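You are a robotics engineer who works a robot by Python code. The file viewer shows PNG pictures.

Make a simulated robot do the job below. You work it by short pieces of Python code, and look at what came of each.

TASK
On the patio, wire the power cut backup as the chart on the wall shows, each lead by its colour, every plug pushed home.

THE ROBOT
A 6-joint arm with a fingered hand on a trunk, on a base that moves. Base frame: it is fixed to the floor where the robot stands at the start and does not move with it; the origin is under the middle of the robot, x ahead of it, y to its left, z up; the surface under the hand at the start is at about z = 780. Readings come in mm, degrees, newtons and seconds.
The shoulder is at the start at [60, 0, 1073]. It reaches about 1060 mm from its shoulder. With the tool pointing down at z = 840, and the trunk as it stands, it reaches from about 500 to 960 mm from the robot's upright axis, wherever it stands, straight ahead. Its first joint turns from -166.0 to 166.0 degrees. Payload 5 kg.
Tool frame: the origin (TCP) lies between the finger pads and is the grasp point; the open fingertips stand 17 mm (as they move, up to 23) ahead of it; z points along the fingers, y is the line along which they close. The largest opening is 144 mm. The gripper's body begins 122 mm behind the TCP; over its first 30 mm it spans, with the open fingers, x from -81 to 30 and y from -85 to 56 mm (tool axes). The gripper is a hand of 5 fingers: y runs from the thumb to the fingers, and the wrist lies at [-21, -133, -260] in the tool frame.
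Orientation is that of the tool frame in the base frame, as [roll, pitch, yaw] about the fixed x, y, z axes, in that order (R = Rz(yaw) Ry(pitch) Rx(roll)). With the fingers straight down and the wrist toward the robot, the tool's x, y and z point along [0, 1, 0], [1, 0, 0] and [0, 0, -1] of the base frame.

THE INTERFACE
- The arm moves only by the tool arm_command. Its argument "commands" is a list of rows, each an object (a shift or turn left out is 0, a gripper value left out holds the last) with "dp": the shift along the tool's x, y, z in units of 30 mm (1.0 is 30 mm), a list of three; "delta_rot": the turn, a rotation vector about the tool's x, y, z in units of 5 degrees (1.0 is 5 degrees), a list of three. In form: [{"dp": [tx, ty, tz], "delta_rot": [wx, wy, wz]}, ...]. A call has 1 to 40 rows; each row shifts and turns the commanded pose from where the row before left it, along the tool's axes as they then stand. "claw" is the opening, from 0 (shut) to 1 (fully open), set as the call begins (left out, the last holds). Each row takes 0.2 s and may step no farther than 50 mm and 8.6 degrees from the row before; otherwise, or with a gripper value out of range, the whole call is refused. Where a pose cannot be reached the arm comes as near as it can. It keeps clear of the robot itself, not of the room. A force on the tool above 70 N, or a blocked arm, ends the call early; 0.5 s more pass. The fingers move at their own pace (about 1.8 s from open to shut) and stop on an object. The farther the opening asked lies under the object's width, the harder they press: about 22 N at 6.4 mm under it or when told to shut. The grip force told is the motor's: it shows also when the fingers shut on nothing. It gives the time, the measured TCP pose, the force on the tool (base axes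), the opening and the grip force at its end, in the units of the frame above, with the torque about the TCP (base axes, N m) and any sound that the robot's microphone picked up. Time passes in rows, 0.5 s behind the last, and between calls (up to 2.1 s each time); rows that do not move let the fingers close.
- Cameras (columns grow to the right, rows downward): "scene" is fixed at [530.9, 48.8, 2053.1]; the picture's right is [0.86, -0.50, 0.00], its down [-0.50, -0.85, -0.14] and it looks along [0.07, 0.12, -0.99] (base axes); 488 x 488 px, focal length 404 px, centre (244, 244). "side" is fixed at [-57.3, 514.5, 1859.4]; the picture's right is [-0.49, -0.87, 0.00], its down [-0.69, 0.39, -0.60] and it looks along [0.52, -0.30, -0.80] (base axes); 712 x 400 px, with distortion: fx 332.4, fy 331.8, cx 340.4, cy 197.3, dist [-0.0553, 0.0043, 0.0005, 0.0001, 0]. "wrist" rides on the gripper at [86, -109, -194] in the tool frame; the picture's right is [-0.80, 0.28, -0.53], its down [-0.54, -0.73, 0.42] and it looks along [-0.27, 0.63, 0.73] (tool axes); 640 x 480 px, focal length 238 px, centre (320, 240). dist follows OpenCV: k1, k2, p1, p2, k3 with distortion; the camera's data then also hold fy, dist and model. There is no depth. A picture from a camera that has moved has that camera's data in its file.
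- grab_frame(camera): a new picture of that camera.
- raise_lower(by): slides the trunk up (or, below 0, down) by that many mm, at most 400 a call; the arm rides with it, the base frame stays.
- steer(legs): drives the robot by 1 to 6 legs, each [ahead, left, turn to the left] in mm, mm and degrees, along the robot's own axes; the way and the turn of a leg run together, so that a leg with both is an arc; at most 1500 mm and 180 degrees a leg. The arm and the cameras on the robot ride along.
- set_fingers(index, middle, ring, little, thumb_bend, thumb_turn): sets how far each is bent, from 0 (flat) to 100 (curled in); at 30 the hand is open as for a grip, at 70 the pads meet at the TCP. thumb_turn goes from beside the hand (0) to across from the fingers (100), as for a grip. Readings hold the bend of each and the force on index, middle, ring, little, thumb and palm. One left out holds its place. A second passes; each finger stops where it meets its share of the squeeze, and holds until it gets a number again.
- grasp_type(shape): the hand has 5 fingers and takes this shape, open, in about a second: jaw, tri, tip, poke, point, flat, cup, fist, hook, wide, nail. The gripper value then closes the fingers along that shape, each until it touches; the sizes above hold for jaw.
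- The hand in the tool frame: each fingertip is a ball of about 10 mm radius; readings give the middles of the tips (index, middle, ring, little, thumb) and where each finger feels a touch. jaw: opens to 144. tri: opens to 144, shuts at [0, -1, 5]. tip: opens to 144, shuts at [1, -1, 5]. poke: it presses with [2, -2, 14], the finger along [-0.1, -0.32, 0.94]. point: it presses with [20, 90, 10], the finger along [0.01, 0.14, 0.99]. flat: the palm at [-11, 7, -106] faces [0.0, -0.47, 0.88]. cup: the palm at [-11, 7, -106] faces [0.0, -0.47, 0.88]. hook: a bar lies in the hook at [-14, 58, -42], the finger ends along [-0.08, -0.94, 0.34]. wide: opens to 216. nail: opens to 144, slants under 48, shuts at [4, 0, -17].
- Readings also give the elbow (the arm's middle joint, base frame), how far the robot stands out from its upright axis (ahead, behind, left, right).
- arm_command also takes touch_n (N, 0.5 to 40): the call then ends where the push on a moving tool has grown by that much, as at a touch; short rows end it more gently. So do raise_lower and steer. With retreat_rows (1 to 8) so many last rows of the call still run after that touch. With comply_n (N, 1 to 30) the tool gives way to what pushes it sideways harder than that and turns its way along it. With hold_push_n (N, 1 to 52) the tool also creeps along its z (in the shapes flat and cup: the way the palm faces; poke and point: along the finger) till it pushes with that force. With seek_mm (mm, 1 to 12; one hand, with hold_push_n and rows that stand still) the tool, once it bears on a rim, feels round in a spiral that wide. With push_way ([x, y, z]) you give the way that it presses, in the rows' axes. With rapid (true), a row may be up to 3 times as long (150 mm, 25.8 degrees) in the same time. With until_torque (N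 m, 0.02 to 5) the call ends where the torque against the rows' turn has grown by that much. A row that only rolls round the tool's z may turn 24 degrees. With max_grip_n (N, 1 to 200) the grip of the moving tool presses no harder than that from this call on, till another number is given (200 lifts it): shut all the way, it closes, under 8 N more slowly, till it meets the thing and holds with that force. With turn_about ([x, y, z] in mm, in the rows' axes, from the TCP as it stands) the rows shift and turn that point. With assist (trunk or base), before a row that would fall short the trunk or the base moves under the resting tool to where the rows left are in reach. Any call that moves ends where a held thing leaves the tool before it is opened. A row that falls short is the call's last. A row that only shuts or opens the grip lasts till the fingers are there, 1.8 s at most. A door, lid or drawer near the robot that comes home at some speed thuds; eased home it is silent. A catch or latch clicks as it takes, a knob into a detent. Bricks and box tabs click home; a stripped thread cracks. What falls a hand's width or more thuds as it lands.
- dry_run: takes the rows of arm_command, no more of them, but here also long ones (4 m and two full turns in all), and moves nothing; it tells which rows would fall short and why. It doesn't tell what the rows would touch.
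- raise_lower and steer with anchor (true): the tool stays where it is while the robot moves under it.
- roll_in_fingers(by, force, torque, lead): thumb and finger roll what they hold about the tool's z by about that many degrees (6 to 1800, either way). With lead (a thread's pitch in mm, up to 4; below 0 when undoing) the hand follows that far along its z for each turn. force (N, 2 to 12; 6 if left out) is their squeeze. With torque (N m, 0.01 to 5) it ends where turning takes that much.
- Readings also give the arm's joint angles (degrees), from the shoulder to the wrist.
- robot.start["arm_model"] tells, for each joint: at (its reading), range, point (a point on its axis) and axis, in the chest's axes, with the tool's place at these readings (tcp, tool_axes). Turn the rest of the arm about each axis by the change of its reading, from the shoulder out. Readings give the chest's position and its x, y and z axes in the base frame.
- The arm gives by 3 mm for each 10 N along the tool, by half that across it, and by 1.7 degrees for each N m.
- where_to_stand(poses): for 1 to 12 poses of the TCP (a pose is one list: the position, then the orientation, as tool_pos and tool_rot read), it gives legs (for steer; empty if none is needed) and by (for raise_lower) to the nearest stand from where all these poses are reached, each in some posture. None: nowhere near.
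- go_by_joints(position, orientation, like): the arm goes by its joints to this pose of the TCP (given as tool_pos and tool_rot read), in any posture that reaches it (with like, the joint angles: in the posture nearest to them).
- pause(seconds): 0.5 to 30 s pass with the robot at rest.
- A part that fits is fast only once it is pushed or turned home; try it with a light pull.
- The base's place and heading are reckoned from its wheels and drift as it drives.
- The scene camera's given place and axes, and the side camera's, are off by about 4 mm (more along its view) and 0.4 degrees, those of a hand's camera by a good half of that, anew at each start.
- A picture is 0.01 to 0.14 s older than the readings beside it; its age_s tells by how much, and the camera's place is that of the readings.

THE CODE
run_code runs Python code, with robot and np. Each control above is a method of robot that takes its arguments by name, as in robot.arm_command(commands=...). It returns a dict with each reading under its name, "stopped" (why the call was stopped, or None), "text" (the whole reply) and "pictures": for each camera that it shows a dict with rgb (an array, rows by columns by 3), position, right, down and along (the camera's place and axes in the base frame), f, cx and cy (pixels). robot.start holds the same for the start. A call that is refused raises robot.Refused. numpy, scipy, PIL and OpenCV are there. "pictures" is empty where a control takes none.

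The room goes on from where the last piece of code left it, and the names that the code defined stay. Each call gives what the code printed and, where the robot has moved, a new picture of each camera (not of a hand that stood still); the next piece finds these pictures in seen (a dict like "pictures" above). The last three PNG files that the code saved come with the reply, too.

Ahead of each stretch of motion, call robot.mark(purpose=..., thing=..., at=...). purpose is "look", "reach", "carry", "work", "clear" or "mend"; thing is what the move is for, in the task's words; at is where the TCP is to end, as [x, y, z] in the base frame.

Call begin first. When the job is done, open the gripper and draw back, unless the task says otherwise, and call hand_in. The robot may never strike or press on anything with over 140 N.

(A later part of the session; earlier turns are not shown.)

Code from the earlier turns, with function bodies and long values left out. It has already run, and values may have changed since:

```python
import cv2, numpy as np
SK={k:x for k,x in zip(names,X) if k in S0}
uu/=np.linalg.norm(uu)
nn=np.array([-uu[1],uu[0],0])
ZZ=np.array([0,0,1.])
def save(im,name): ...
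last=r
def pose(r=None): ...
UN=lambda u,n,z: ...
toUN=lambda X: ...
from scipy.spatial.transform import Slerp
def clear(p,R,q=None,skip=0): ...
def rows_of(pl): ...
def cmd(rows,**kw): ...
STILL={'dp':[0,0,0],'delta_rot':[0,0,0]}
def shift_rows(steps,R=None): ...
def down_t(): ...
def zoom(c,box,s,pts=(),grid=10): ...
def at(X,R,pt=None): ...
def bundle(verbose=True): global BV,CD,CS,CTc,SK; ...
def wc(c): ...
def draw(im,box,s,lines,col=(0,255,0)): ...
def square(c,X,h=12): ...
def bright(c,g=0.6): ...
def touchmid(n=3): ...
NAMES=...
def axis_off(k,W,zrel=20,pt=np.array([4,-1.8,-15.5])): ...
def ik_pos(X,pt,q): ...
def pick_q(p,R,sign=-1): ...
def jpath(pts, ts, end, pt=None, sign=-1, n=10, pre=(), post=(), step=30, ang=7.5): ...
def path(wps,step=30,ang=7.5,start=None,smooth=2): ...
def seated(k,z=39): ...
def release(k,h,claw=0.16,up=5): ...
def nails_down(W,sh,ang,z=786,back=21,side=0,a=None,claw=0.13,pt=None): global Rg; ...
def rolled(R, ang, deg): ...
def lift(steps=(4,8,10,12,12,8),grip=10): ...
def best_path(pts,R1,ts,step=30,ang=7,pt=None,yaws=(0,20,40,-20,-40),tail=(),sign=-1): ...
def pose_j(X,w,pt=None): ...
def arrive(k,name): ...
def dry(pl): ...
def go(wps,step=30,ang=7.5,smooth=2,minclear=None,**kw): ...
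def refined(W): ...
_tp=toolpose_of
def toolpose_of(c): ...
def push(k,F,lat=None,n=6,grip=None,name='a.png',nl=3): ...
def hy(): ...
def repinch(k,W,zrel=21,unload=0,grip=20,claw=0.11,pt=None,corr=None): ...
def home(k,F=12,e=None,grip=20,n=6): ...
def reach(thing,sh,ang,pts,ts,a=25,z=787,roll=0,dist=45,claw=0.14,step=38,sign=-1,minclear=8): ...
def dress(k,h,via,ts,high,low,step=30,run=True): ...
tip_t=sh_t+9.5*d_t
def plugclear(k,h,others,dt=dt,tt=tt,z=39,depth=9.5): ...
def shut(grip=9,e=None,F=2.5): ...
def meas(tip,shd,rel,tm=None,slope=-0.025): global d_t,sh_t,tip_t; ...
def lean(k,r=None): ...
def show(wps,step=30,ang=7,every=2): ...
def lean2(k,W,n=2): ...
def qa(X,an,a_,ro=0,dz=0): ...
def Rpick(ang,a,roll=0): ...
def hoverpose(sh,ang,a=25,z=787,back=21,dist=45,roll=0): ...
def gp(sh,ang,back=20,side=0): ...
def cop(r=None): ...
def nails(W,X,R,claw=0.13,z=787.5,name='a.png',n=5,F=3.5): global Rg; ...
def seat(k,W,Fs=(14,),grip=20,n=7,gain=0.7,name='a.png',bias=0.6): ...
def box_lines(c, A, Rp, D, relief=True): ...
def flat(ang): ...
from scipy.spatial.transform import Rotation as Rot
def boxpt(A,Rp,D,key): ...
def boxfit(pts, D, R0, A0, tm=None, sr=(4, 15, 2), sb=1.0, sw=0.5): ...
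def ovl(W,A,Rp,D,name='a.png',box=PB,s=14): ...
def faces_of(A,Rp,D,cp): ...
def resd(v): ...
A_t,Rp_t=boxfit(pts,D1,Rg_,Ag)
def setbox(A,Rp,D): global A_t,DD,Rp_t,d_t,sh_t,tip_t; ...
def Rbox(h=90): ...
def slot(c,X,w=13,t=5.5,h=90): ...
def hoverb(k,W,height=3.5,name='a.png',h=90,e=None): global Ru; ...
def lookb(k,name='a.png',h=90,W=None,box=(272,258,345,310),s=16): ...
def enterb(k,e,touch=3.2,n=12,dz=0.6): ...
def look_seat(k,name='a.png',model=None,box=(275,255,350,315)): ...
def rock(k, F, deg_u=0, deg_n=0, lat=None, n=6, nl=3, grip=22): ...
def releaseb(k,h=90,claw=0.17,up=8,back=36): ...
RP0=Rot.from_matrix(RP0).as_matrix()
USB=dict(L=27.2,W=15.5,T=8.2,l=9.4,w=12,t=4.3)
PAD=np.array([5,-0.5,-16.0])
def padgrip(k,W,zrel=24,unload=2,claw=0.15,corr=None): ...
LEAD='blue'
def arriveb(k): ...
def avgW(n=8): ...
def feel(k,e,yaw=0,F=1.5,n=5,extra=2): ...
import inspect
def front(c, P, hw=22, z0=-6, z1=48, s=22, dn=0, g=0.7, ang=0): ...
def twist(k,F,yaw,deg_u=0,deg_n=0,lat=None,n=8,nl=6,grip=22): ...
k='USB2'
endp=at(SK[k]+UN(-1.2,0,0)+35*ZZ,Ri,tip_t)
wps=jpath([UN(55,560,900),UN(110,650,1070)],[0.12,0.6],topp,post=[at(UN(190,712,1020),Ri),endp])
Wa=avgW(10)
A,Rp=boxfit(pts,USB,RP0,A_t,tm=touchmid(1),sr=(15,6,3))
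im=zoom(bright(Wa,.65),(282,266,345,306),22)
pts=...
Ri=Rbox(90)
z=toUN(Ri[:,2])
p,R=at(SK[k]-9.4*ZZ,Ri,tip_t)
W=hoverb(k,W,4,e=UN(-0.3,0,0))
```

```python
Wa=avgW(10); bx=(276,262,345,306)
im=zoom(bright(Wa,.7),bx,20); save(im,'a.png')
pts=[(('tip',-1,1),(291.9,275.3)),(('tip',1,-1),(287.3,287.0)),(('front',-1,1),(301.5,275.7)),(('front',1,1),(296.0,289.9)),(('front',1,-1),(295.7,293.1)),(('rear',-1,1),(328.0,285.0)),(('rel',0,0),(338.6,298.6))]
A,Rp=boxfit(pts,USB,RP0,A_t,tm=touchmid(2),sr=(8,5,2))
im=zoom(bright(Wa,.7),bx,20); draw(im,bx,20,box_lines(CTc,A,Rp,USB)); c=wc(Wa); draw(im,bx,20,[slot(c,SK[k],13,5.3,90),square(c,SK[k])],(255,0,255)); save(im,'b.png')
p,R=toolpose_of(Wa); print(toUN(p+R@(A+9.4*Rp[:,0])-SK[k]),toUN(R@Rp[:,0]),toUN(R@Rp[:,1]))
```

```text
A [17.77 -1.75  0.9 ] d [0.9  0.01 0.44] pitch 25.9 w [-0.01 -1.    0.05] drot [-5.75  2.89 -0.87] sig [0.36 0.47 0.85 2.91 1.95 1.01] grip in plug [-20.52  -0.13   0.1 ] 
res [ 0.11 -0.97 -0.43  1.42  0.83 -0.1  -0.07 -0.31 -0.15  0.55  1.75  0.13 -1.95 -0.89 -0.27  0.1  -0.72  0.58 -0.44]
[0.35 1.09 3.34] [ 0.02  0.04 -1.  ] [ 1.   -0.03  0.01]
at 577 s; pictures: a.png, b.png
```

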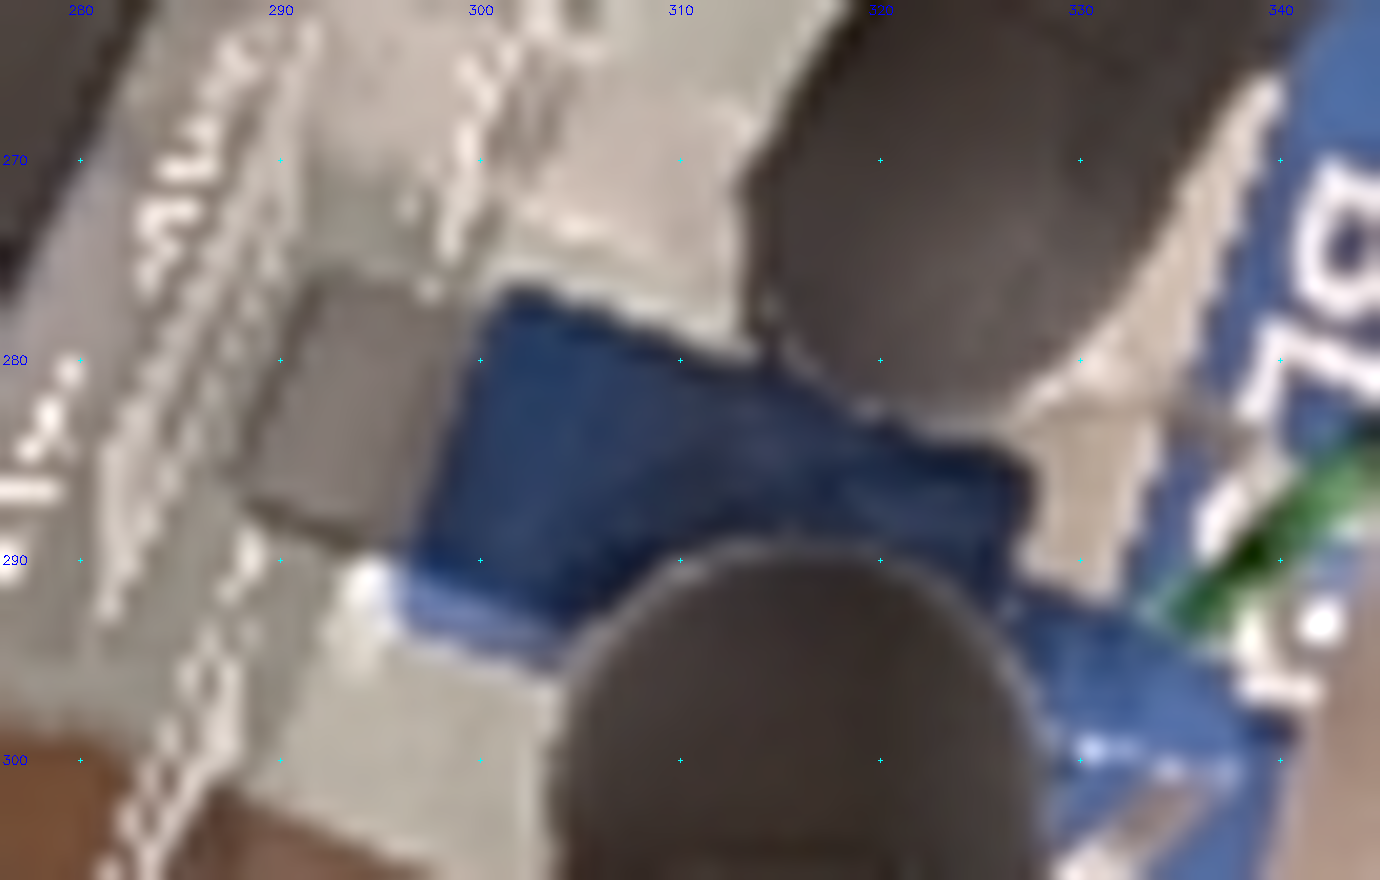

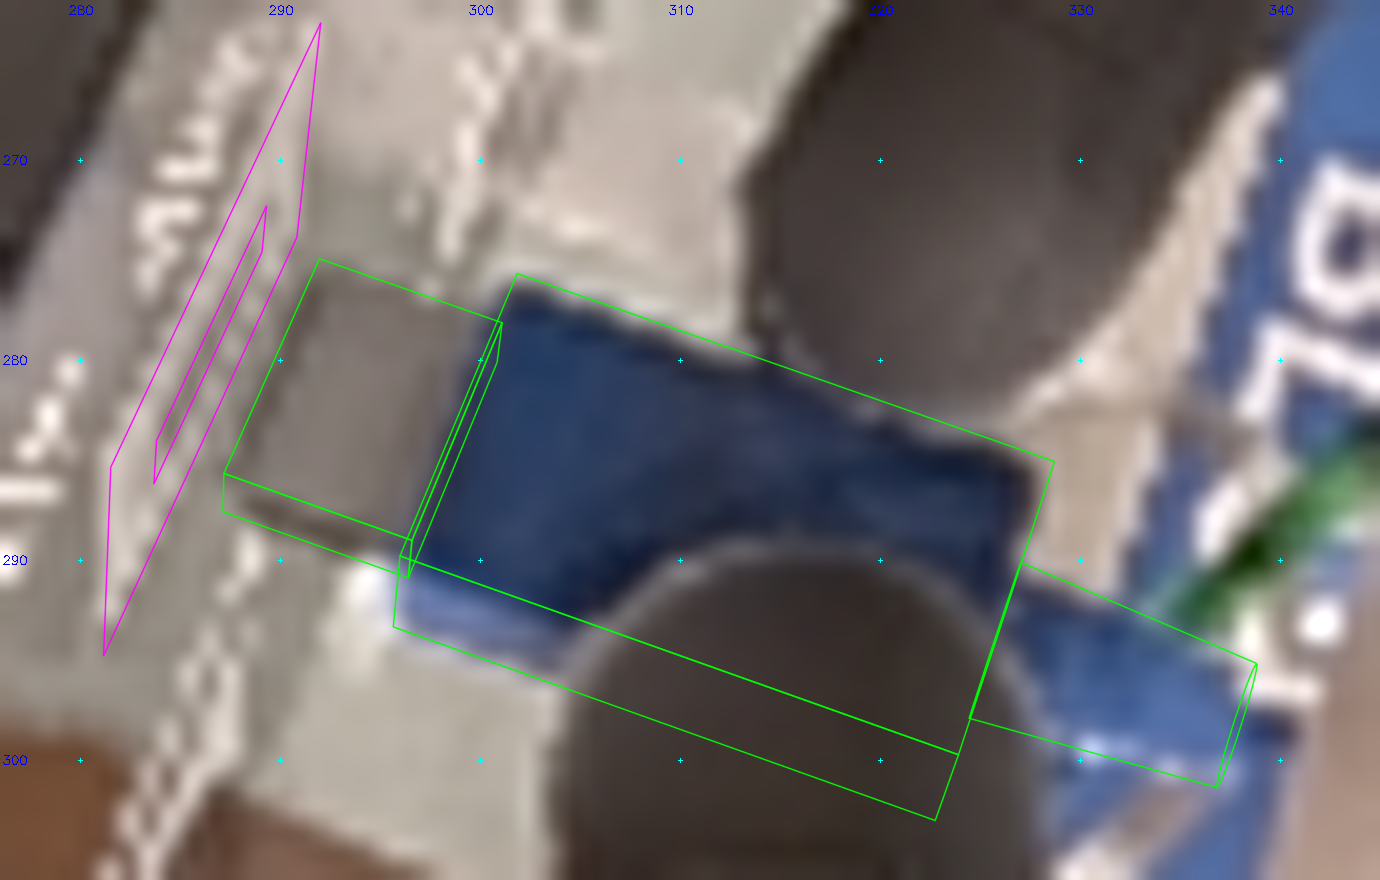

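```python
setbox(A,Rp,USB)
def enter2(k,W,e,h=90,touch=3.2,n=9,z0=1.8):
    robot.mark(purpose='work',thing=f'{LEAD} plug into {NAMES[k]}',at=(pose()[0]-13*ZZ).round().tolist())
    Ru=Rbox(h); p,R=toolpose_of(W); T0=p+R@tip_t; T1=SK[k]+e+z0*ZZ; sl=Slerp([0,1],Rot.from_matrix([R,Ru]))
    pl=[at(T0+(T1-T0)*f,sl(f).as_matrix(),tip_t) for f in (0,.5,1)]+[at(T1-(i+1)*ZZ,Ru,tip_t) for i in range(n)]
    r=cmd(rows_of(pl),touch_n=touch); return lookb(k,h=h)
W=enter2(k,W,UN(-0.3,0,0))
```

```text
t 579.6 unz [188.14 711.3  876.9 ] rot [-178.1, 64.2, -159.3] F(unz) [ 0.56  0.32 -0.6 ] T [-0.01, 0.01, 0.03] gap 7.1 grip 10.1 ff [8.6, 0.0, 0.0, 0.0, 9.5, 0.0] stop stopped in row 11: the force on the tool changed by as much as was asked; the commanded pose now lies on the row's line, as far along as the tool got ['touch: [[-1.2, 6.4, -6.4], -, -, -, [-1.7, -10.4, -7.0]]', "joints allow a turn about the tool's z of: [240.0, -90.0]", "stopped in row 11: the force on the tool changed by as much as was asked; the commanded pose now lies on the row's line, as far along as the tool got"]
tip-hole [-1.26  0.11 -5.85] [-0. -0. -1.] [ 1.  0. -0.]
at 580 s; pictures: scene, wrist, side, b.png, a.png
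```

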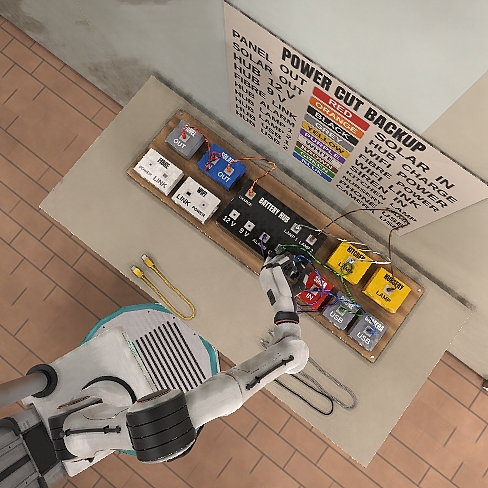

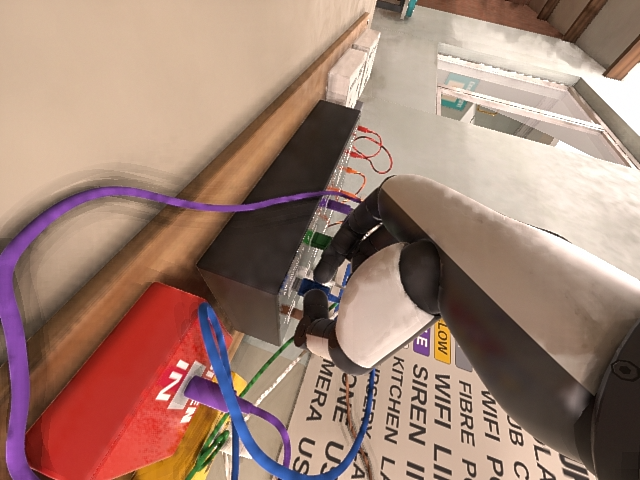

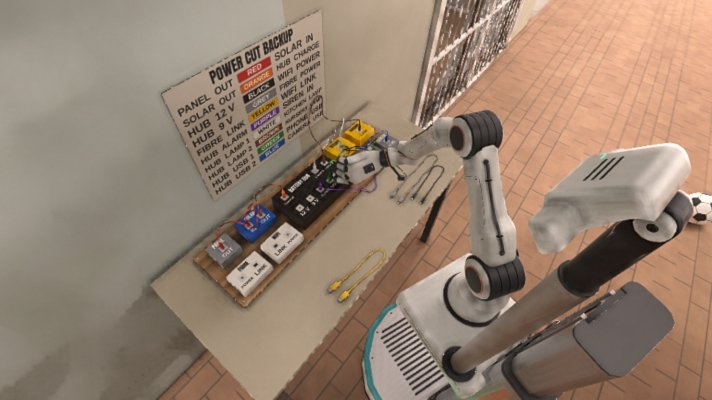

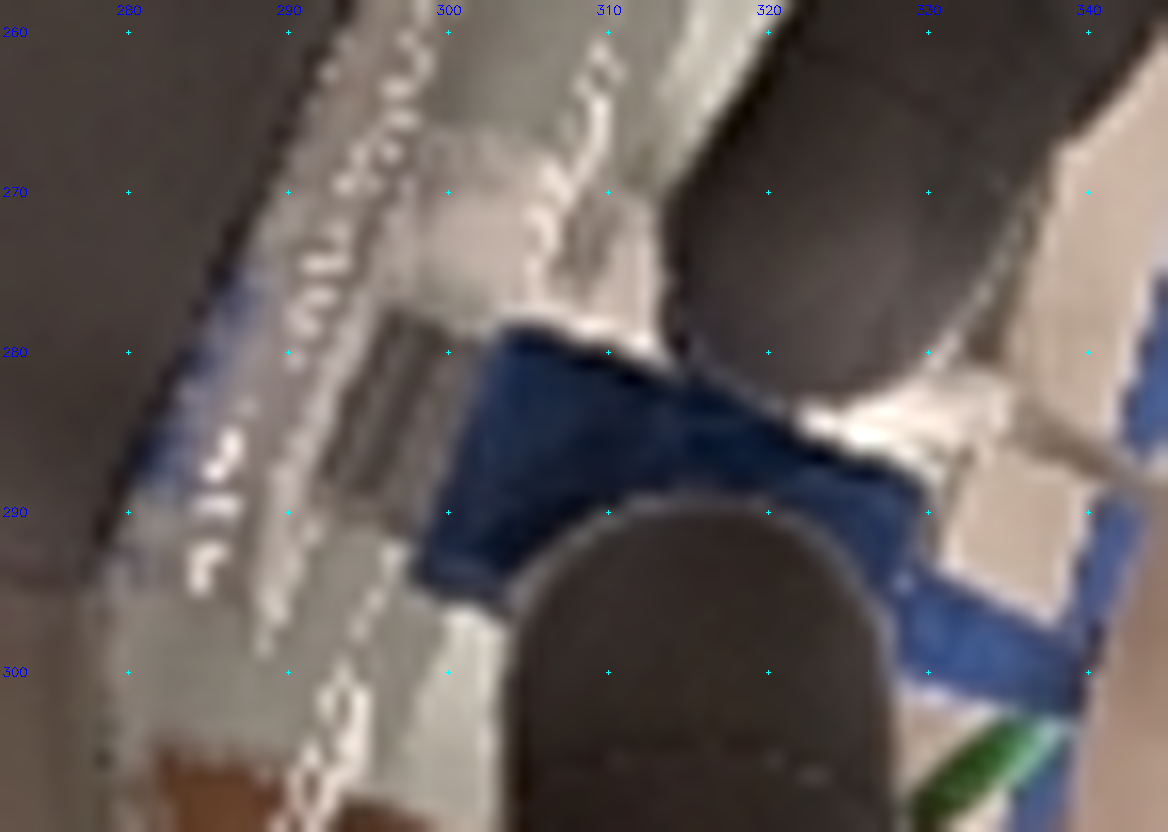

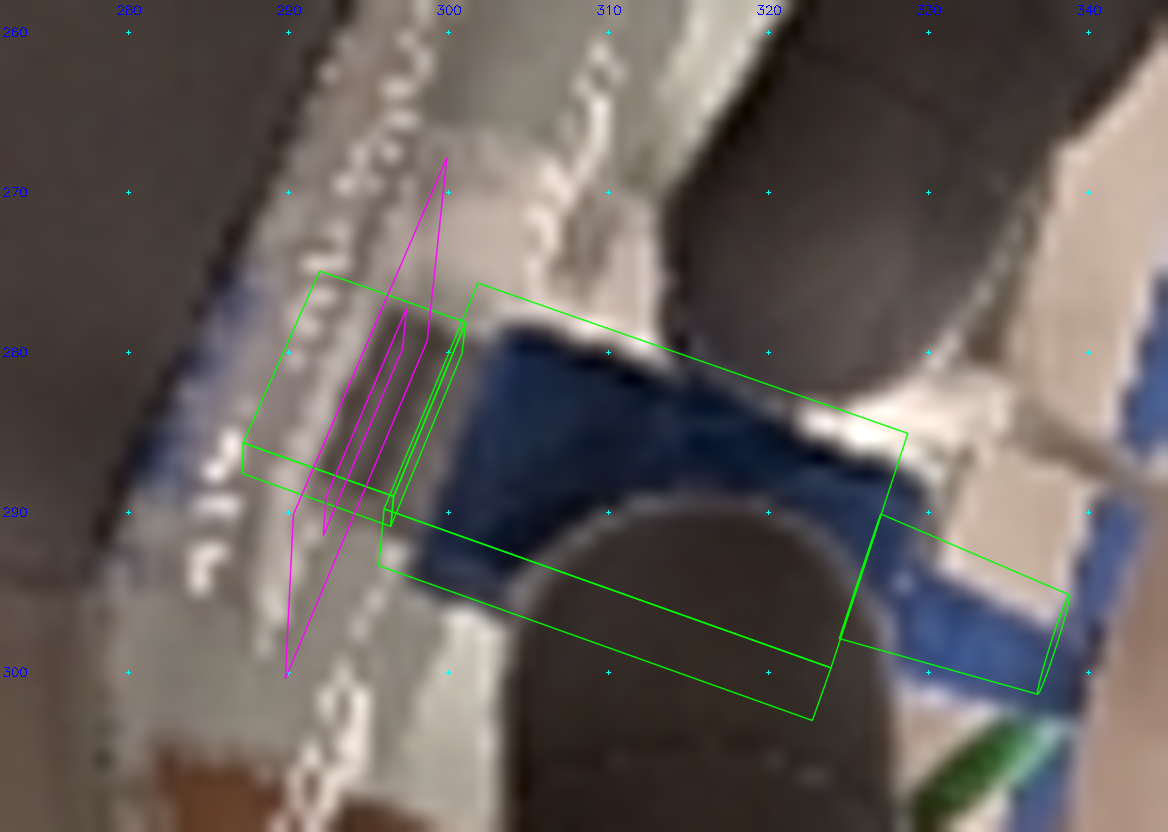

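```python
Wa=avgW(10); bx=(280,266,345,308); c=wc(Wa)
im=zoom(bright(Wa,.6),bx,20); save(im,'a.png')
pts=[(('front',-1,1),(303.6,277.7)),(('front',1,1),(298.2,291.8)),(('front',1,-1),(297.7,294.6)),(('rear',-1,1),(330.0,288.0)),(('rel',0,0),(339.6,301.5))]
A,Rp=boxfit(pts,USB,Rp_t,A_t,tm=touchmid(1),sr=(8,8,2),sb=2.0)
im=zoom(bright(Wa,.6),bx,20); draw(im,bx,20,box_lines(CTc,A,Rp,USB)); draw(im,bx,20,[slot(c,SK[k],13,5.3,90),square(c,SK[k])],(255,0,255)); save(im,'b.png')
p,R=toolpose_of(Wa); print(toUN(p+R@(A+9.4*Rp[:,0])-SK[k]),toUN(R@Rp[:,0]),toUN(R@Rp[:,1]),lean2(k,Wa,1), toUN(c['position']-SK[k]))
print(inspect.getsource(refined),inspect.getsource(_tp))
```

```text
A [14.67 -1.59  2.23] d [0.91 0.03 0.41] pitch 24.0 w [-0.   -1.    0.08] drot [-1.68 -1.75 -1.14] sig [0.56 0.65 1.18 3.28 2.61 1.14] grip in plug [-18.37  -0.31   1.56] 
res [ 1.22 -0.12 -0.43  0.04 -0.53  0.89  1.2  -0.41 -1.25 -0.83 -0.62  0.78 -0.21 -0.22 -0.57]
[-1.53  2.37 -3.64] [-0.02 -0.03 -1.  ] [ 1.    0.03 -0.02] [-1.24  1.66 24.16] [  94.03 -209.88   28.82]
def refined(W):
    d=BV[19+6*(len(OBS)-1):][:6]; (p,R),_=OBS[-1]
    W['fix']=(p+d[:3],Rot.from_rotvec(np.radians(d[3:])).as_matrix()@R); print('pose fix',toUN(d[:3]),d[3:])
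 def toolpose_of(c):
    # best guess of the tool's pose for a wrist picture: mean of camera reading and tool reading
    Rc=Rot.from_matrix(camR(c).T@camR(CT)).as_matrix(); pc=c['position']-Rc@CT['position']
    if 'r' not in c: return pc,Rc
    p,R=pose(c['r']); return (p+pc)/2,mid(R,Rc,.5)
at 580 s; pictures: a.png, b.png
```

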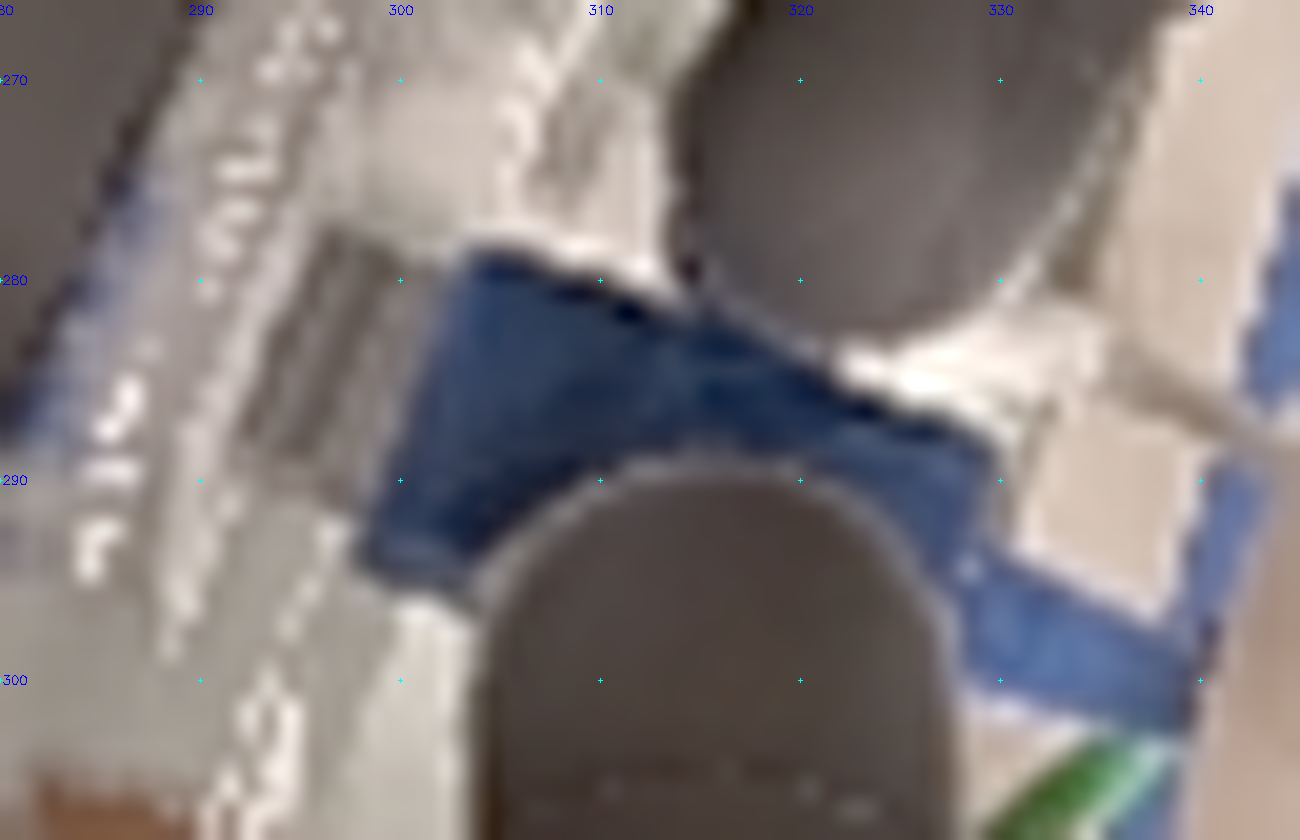

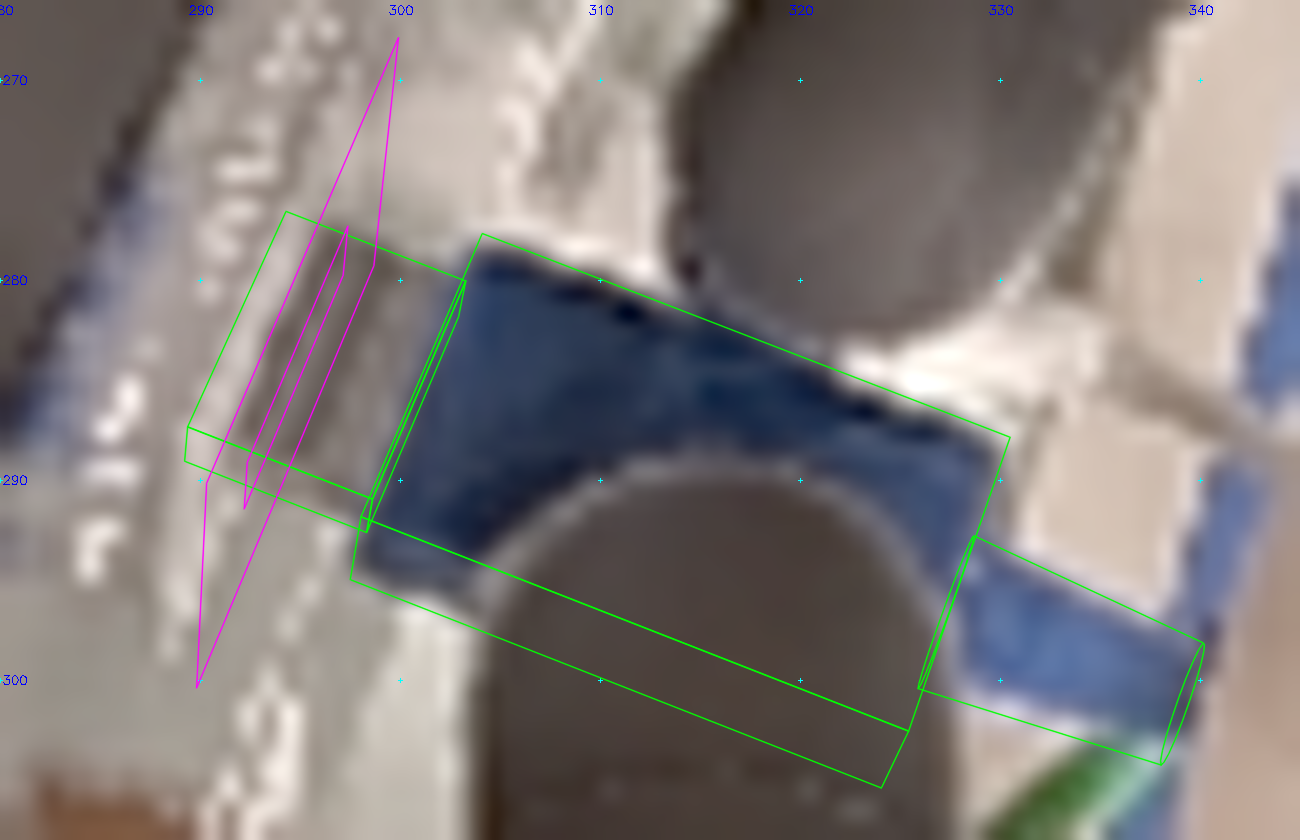

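```python
def wiggle(k,F,yaws,deg_u=0,deg_n=0,lat=None,extra=2,grip=22,box=(275,255,350,315)):
    p,R=pose(); lat=np.zeros(3) if lat is None else lat; pl=[(p,R)]; m=len(yaws)
    for i,y in enumerate(yaws):
        f=min(1,(i+1)/min(m,3)); Q=Rot.from_rotvec(np.radians((deg_u*nn-deg_n*uu)*f+y*ZZ)); pl.append((SK[k]+Q.apply(p-SK[k])+lat*f,Q.as_matrix()@R))
    r=cmd(rows_of(pl)+[STILL]*extra,hold_push_n=F,push_way=down_t(),claw=0.0,max_grip_n=grip); W=look_seat(k,box=box)
    print('lean',lean2(k,W,1),last['fingertips'][0],last['fingertips'][4],'SNAP' if 'heard' in r['text'] else ''); return W
W=wiggle(k,11,[-1.5,-3,-1,1,3,2],1.0,0,UN(0.3,0.2,0),extra=1)
```

```text
t 581.3 unz [189.45 712.17 871.5 ] rot [179.2, 64.2, -159.7] F(unz) [-0.09 -1.58  7.1 ] T [0.03, -0.01, -0.01] gap 6.2 grip 21.7 ff [20.7, 0.0, 0.0, 0.0, 20.0, 0.0] stop None ['touch: [[-2.8, 6.5, -7.1], -, -, -, [-3.1, -9.5, -6.9]]', "joints allow a turn about the tool's z of: [240.0, -90.0]"]
lean [-0.69  3.01 20.06] [4.1, 12.5, -14.5] [1.9, -16.9, -16.4]
at 581 s; pictures: scene, wrist, side, a.png
```

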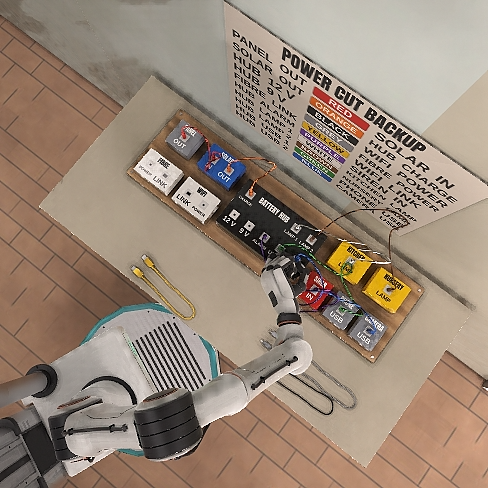

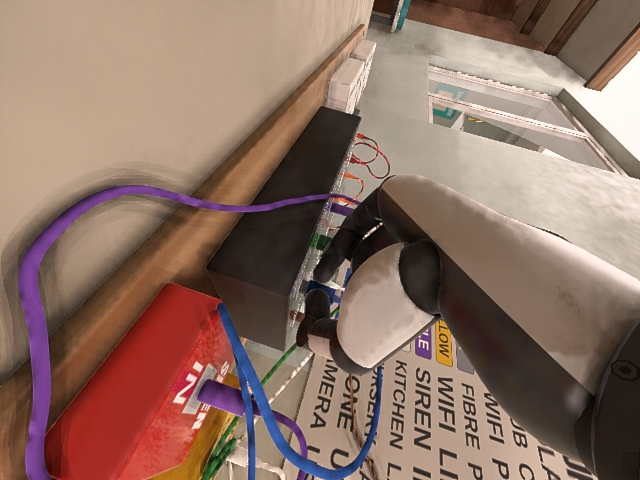

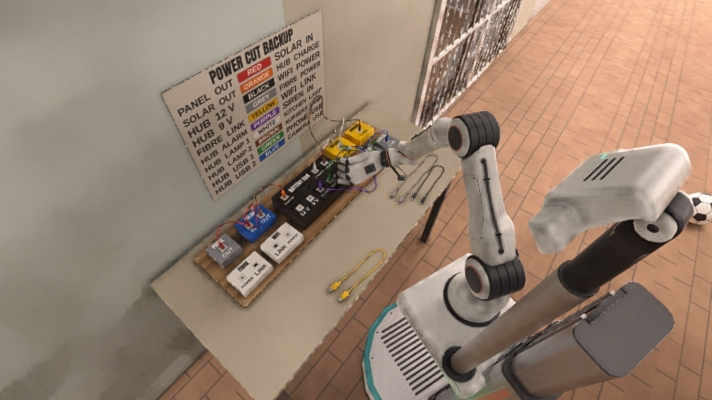

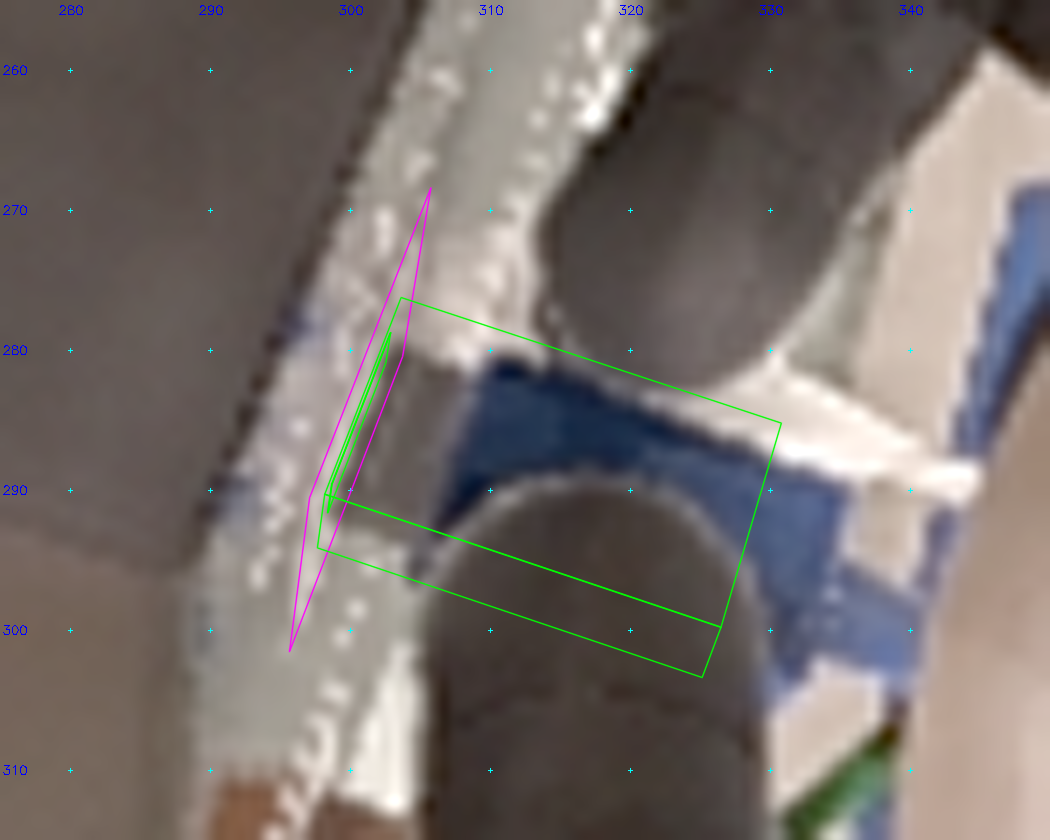

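```python
W=wiggle(k,9,[0,-1,-2,-3],0,-1.0,UN(-0.2,-1.5,0),extra=2)
print(toUN(np.array(last['mean force'])))
```

```text
t 583.1 unz [189.55 710.52 869.9 ] rot [179.3, 65.5, -162.6] F(unz) [-0.22 -1.1   8.8 ] T [-0.02, 0.05, -0.02] gap 5.9 grip 22.6 ff [19.2, 0.1, 0.0, 0.1, 19.2, 0.1] stop None ['mean force: [-1.14, -0.03, 6.73]', 'touch: [[-1.1, 5.8, -6.9], -, -, -, [-3.1, -10.2, -7.0]]', "joints allow a turn about the tool's z of: [240.0, -90.0]"]
lean [-0.1   0.58 16.98] [4.1, 12.5, -14.5] [1.9, -16.9, -16.4] 
[-0.39 -1.07  6.73]
at 583 s; pictures: scene, wrist, side, a.png
```

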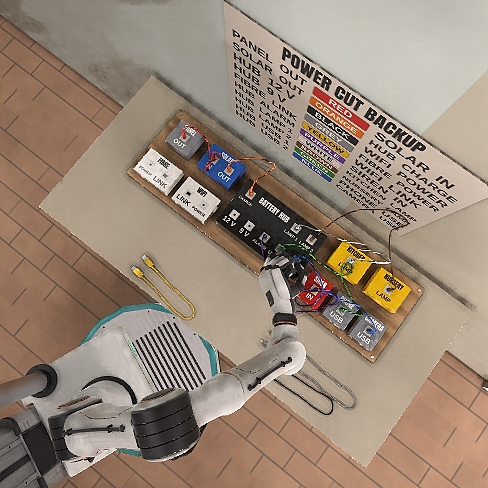

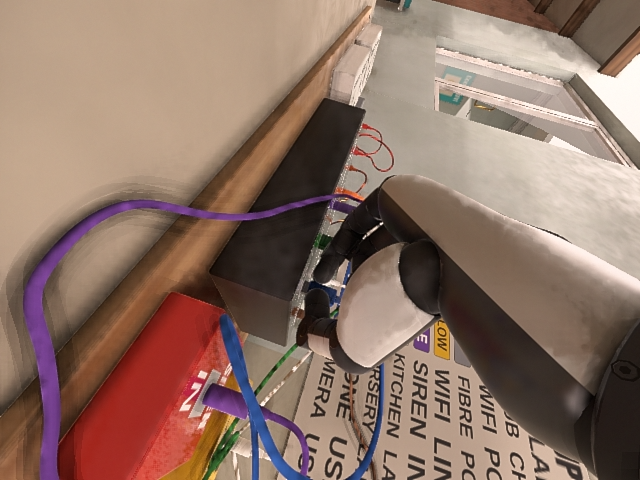

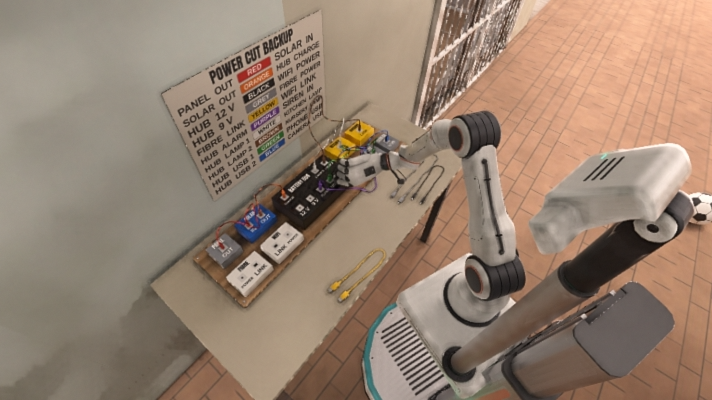

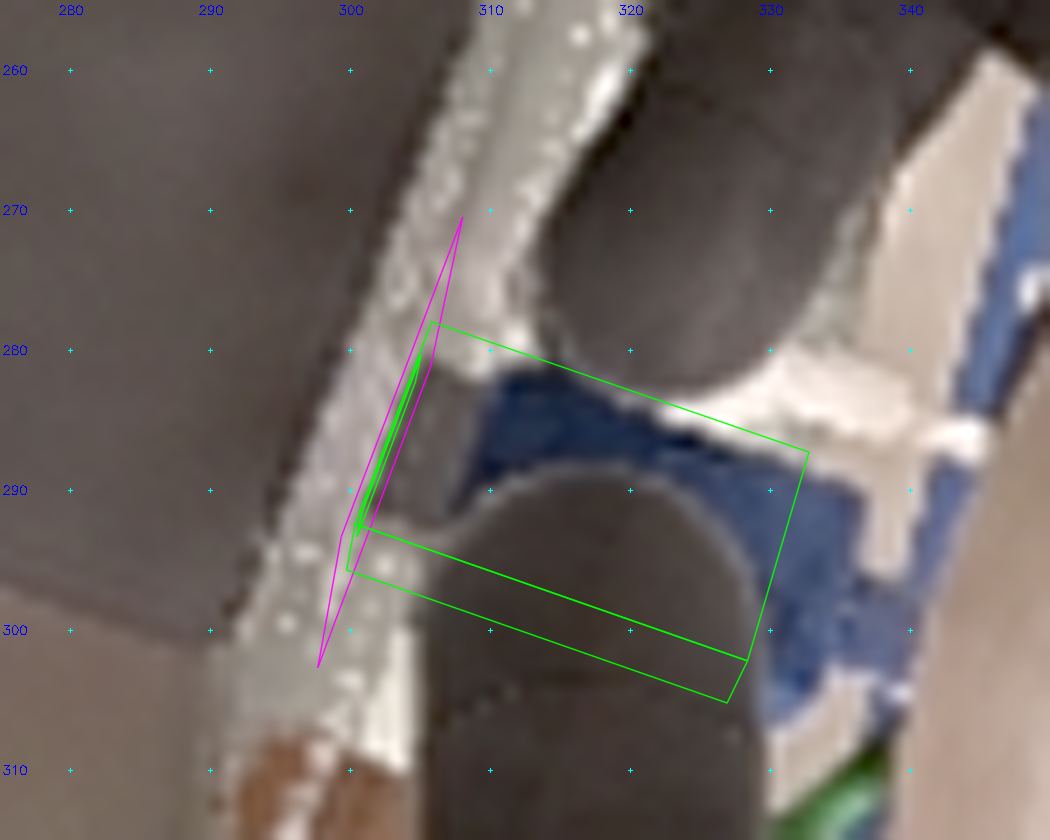

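```python
def padgrip2(k,W,zrel=24,yaw=0,unload=2,claw=0.15,corr=None):
    corr=np.zeros(3) if corr is None else corr
    p,R=toolpose_of(W); X0=p+R@PAD; X1=SK[k]+(zrel+unload)*ZZ+corr; e=X1-X0; eh=e*[1,1,0]; ez=e[2]; print('regrip',toUN(e))
    pl=[at(X0+fh*eh+fz*ez*ZZ,Rot.from_rotvec(np.radians(yaw*fh)*ZZ).as_matrix()@R,PAD) for fh,fz in ((0,0),(0,.25),(.15,.55),(.55,.85),(1,1))]
    p1,R1=pl[-1]; print('clear there',clear(p1,R1,pick_q(p1,R1)),'home',clear(p1-7*ZZ,R1,pick_q(p1,R1)))
    cmd(rows_of(pl),claw=claw)
    W=look_seat(k,'b.png'); lo=axis_off(k,W,zrel,PAD)+corr; print('left over',toUN(lo))
    cmd(shift_rows([0.35*lo]*2)+[STILL]*2,claw=0.0,max_grip_n=22); W=look_seat(k,'c.png'); print('lean',lean2(k,W,1)); return W
W=padgrip2(k,W,25,10,2,corr=UN(0.3,0,0))
```

```text
regrip [ 2.82 10.47 12.72]
clear there (2.8, 9) home (-2.7, 9)
t 584.4 unz [190.12 720.62 878.8 ] rot [179.9, 65.2, -151.9] F(unz) [ 1.53 -1.04  0.8 ] T [0.02, 0.02, 0.13] gap 21.2 grip 0.0 ff [3.8, 0.1, 0.0, 0.0, 0.0, 0.0] stop None ['touch: [[-2.6, 49.0, -23.4], -, -, -, -]', "joints allow a turn about the tool's z of: [230.0, -100.0]"]
left over [-0.16  0.44  1.69]
t 586.8 unz [189.38 721.46 879.1 ] rot [179.6, 65.2, -152.4] F(unz) [-0.46  0.18 -0.5 ] T [0.02, -0.02, 0.02] gap 10.9 grip 22.0 ff [17.8, 0.1, 0.0, 0.1, 18.1, 0.1] stop None ['mean force: [-0.04, 0.71, -0.15]', 'touch: [[5.2, 8.4, -16.4], -, -, -, [4.0, -7.8, -16.9]]', "joints allow a turn about the tool's z of: [230.0, -100.0]"]
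lean [-0.66 -0.35 24.56]
at 587 s; pictures: scene, wrist, side, b.png, c.png
```

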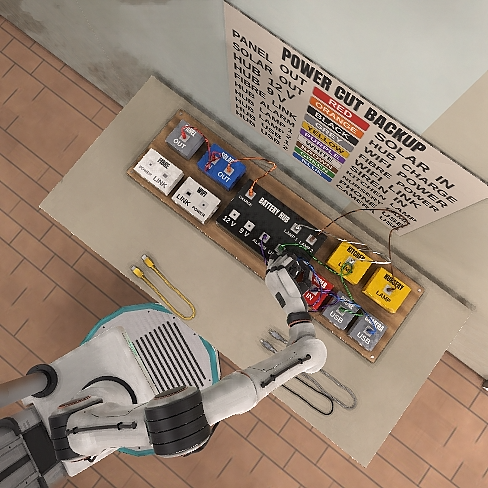

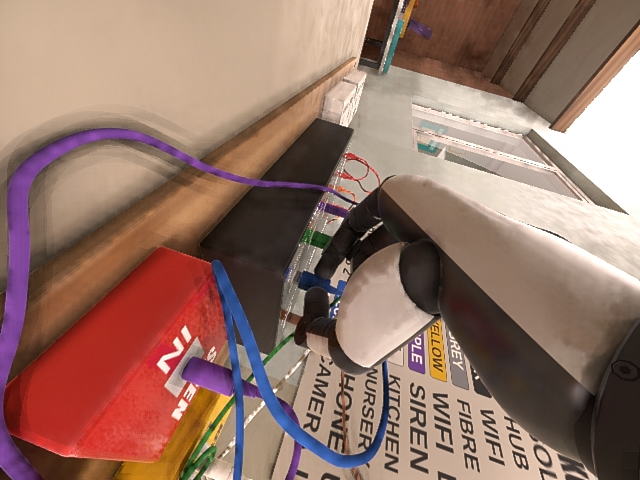

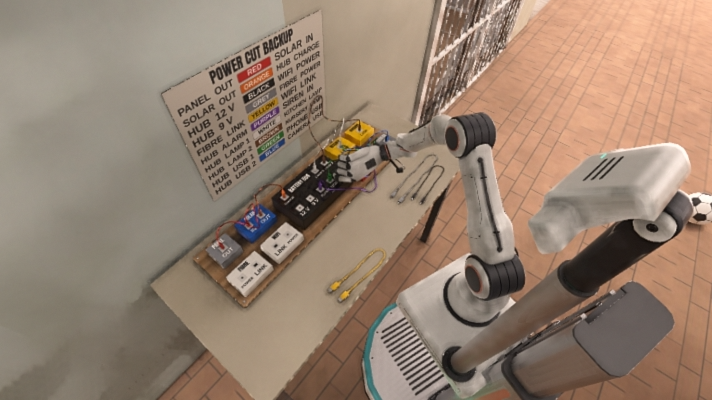

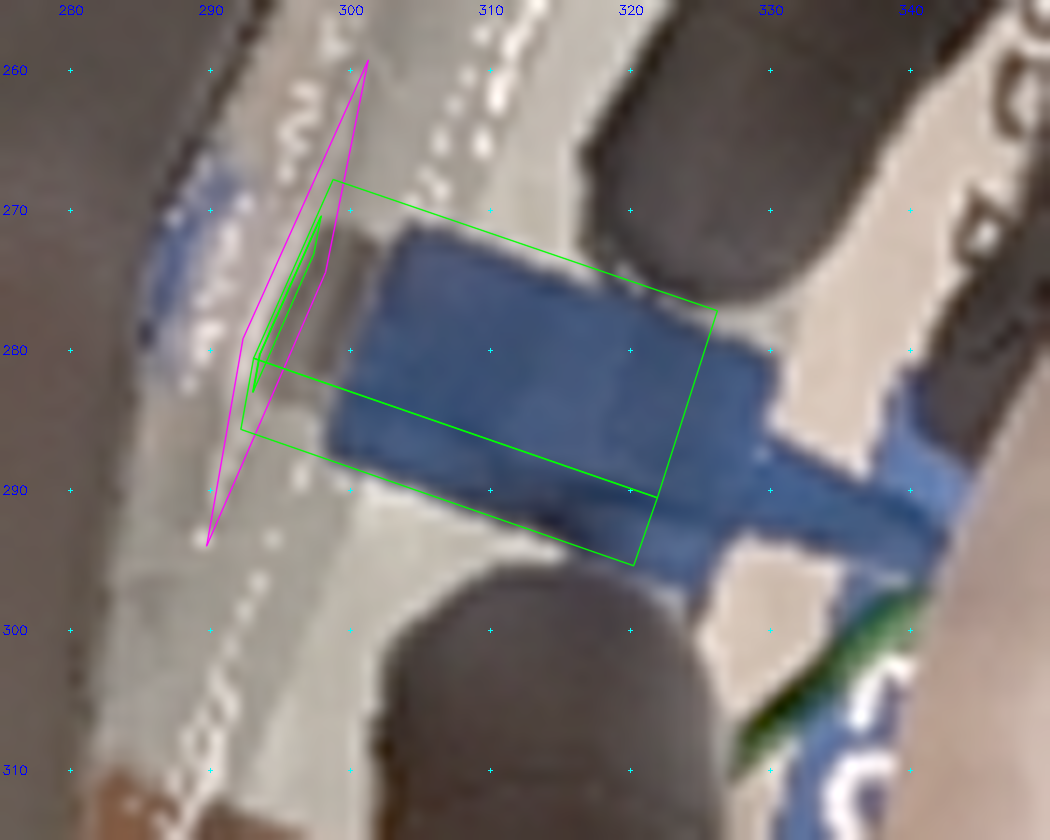

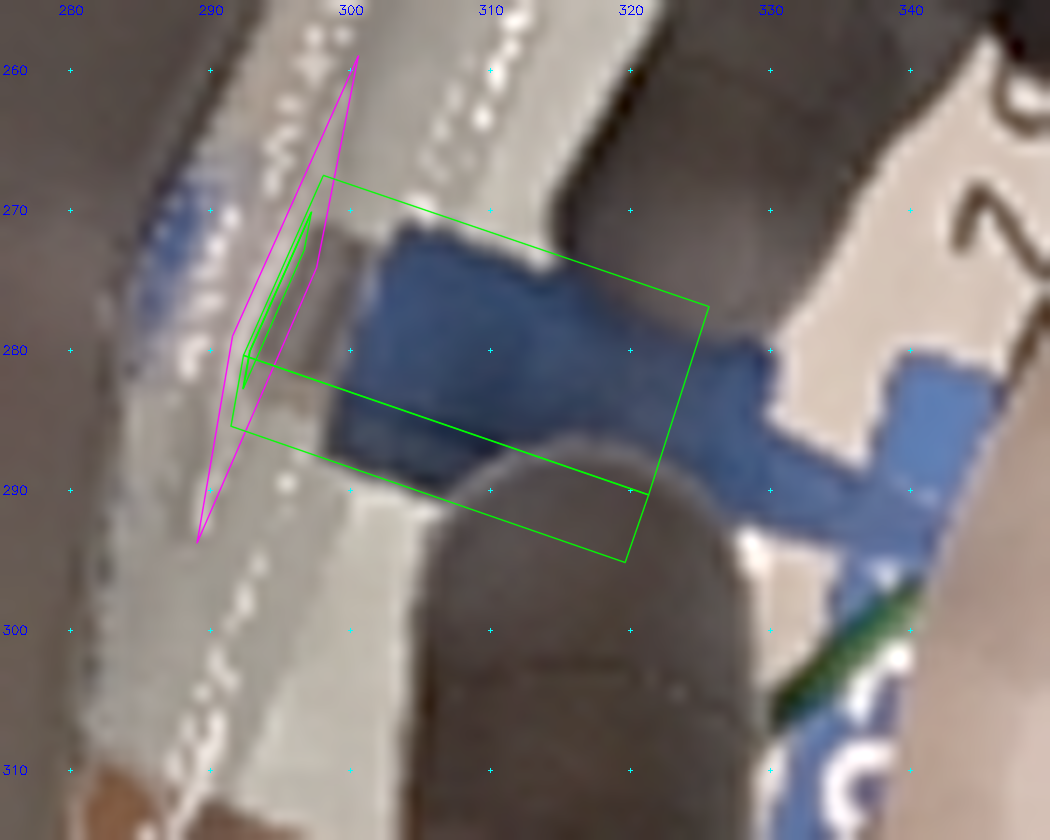

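```python
W=push(k,16,UN(0.6,-0.2,0),n=8,nl=3,grip=22)
```

```text
t 588.7 unz [188.65 720.99 871.1 ] rot [179.8, 65.3, -152.1] F(unz) [-2.91 -2.72 13.8 ] T [-0.02, 0.25, -0.03] gap 11.6 grip 22.1 ff [21.1, 0.1, 0.0, 0.0, 19.2, 0.0] stop None ['mean force: [-1.84, 2.04, 11.5]', 'touch: [[5.0, 8.9, -16.9], -, -, -, [1.3, -7.7, -17.8]]', "joints allow a turn about the tool's z of: [230.0, -100.0]", 'heard: snap']
tip [ -0.54   9.83 -12.24] F along h,y [-2.38  3.19] mean [-0.66  2.67] SNAP
at 589 s; pictures: scene, wrist, side, a.png
```

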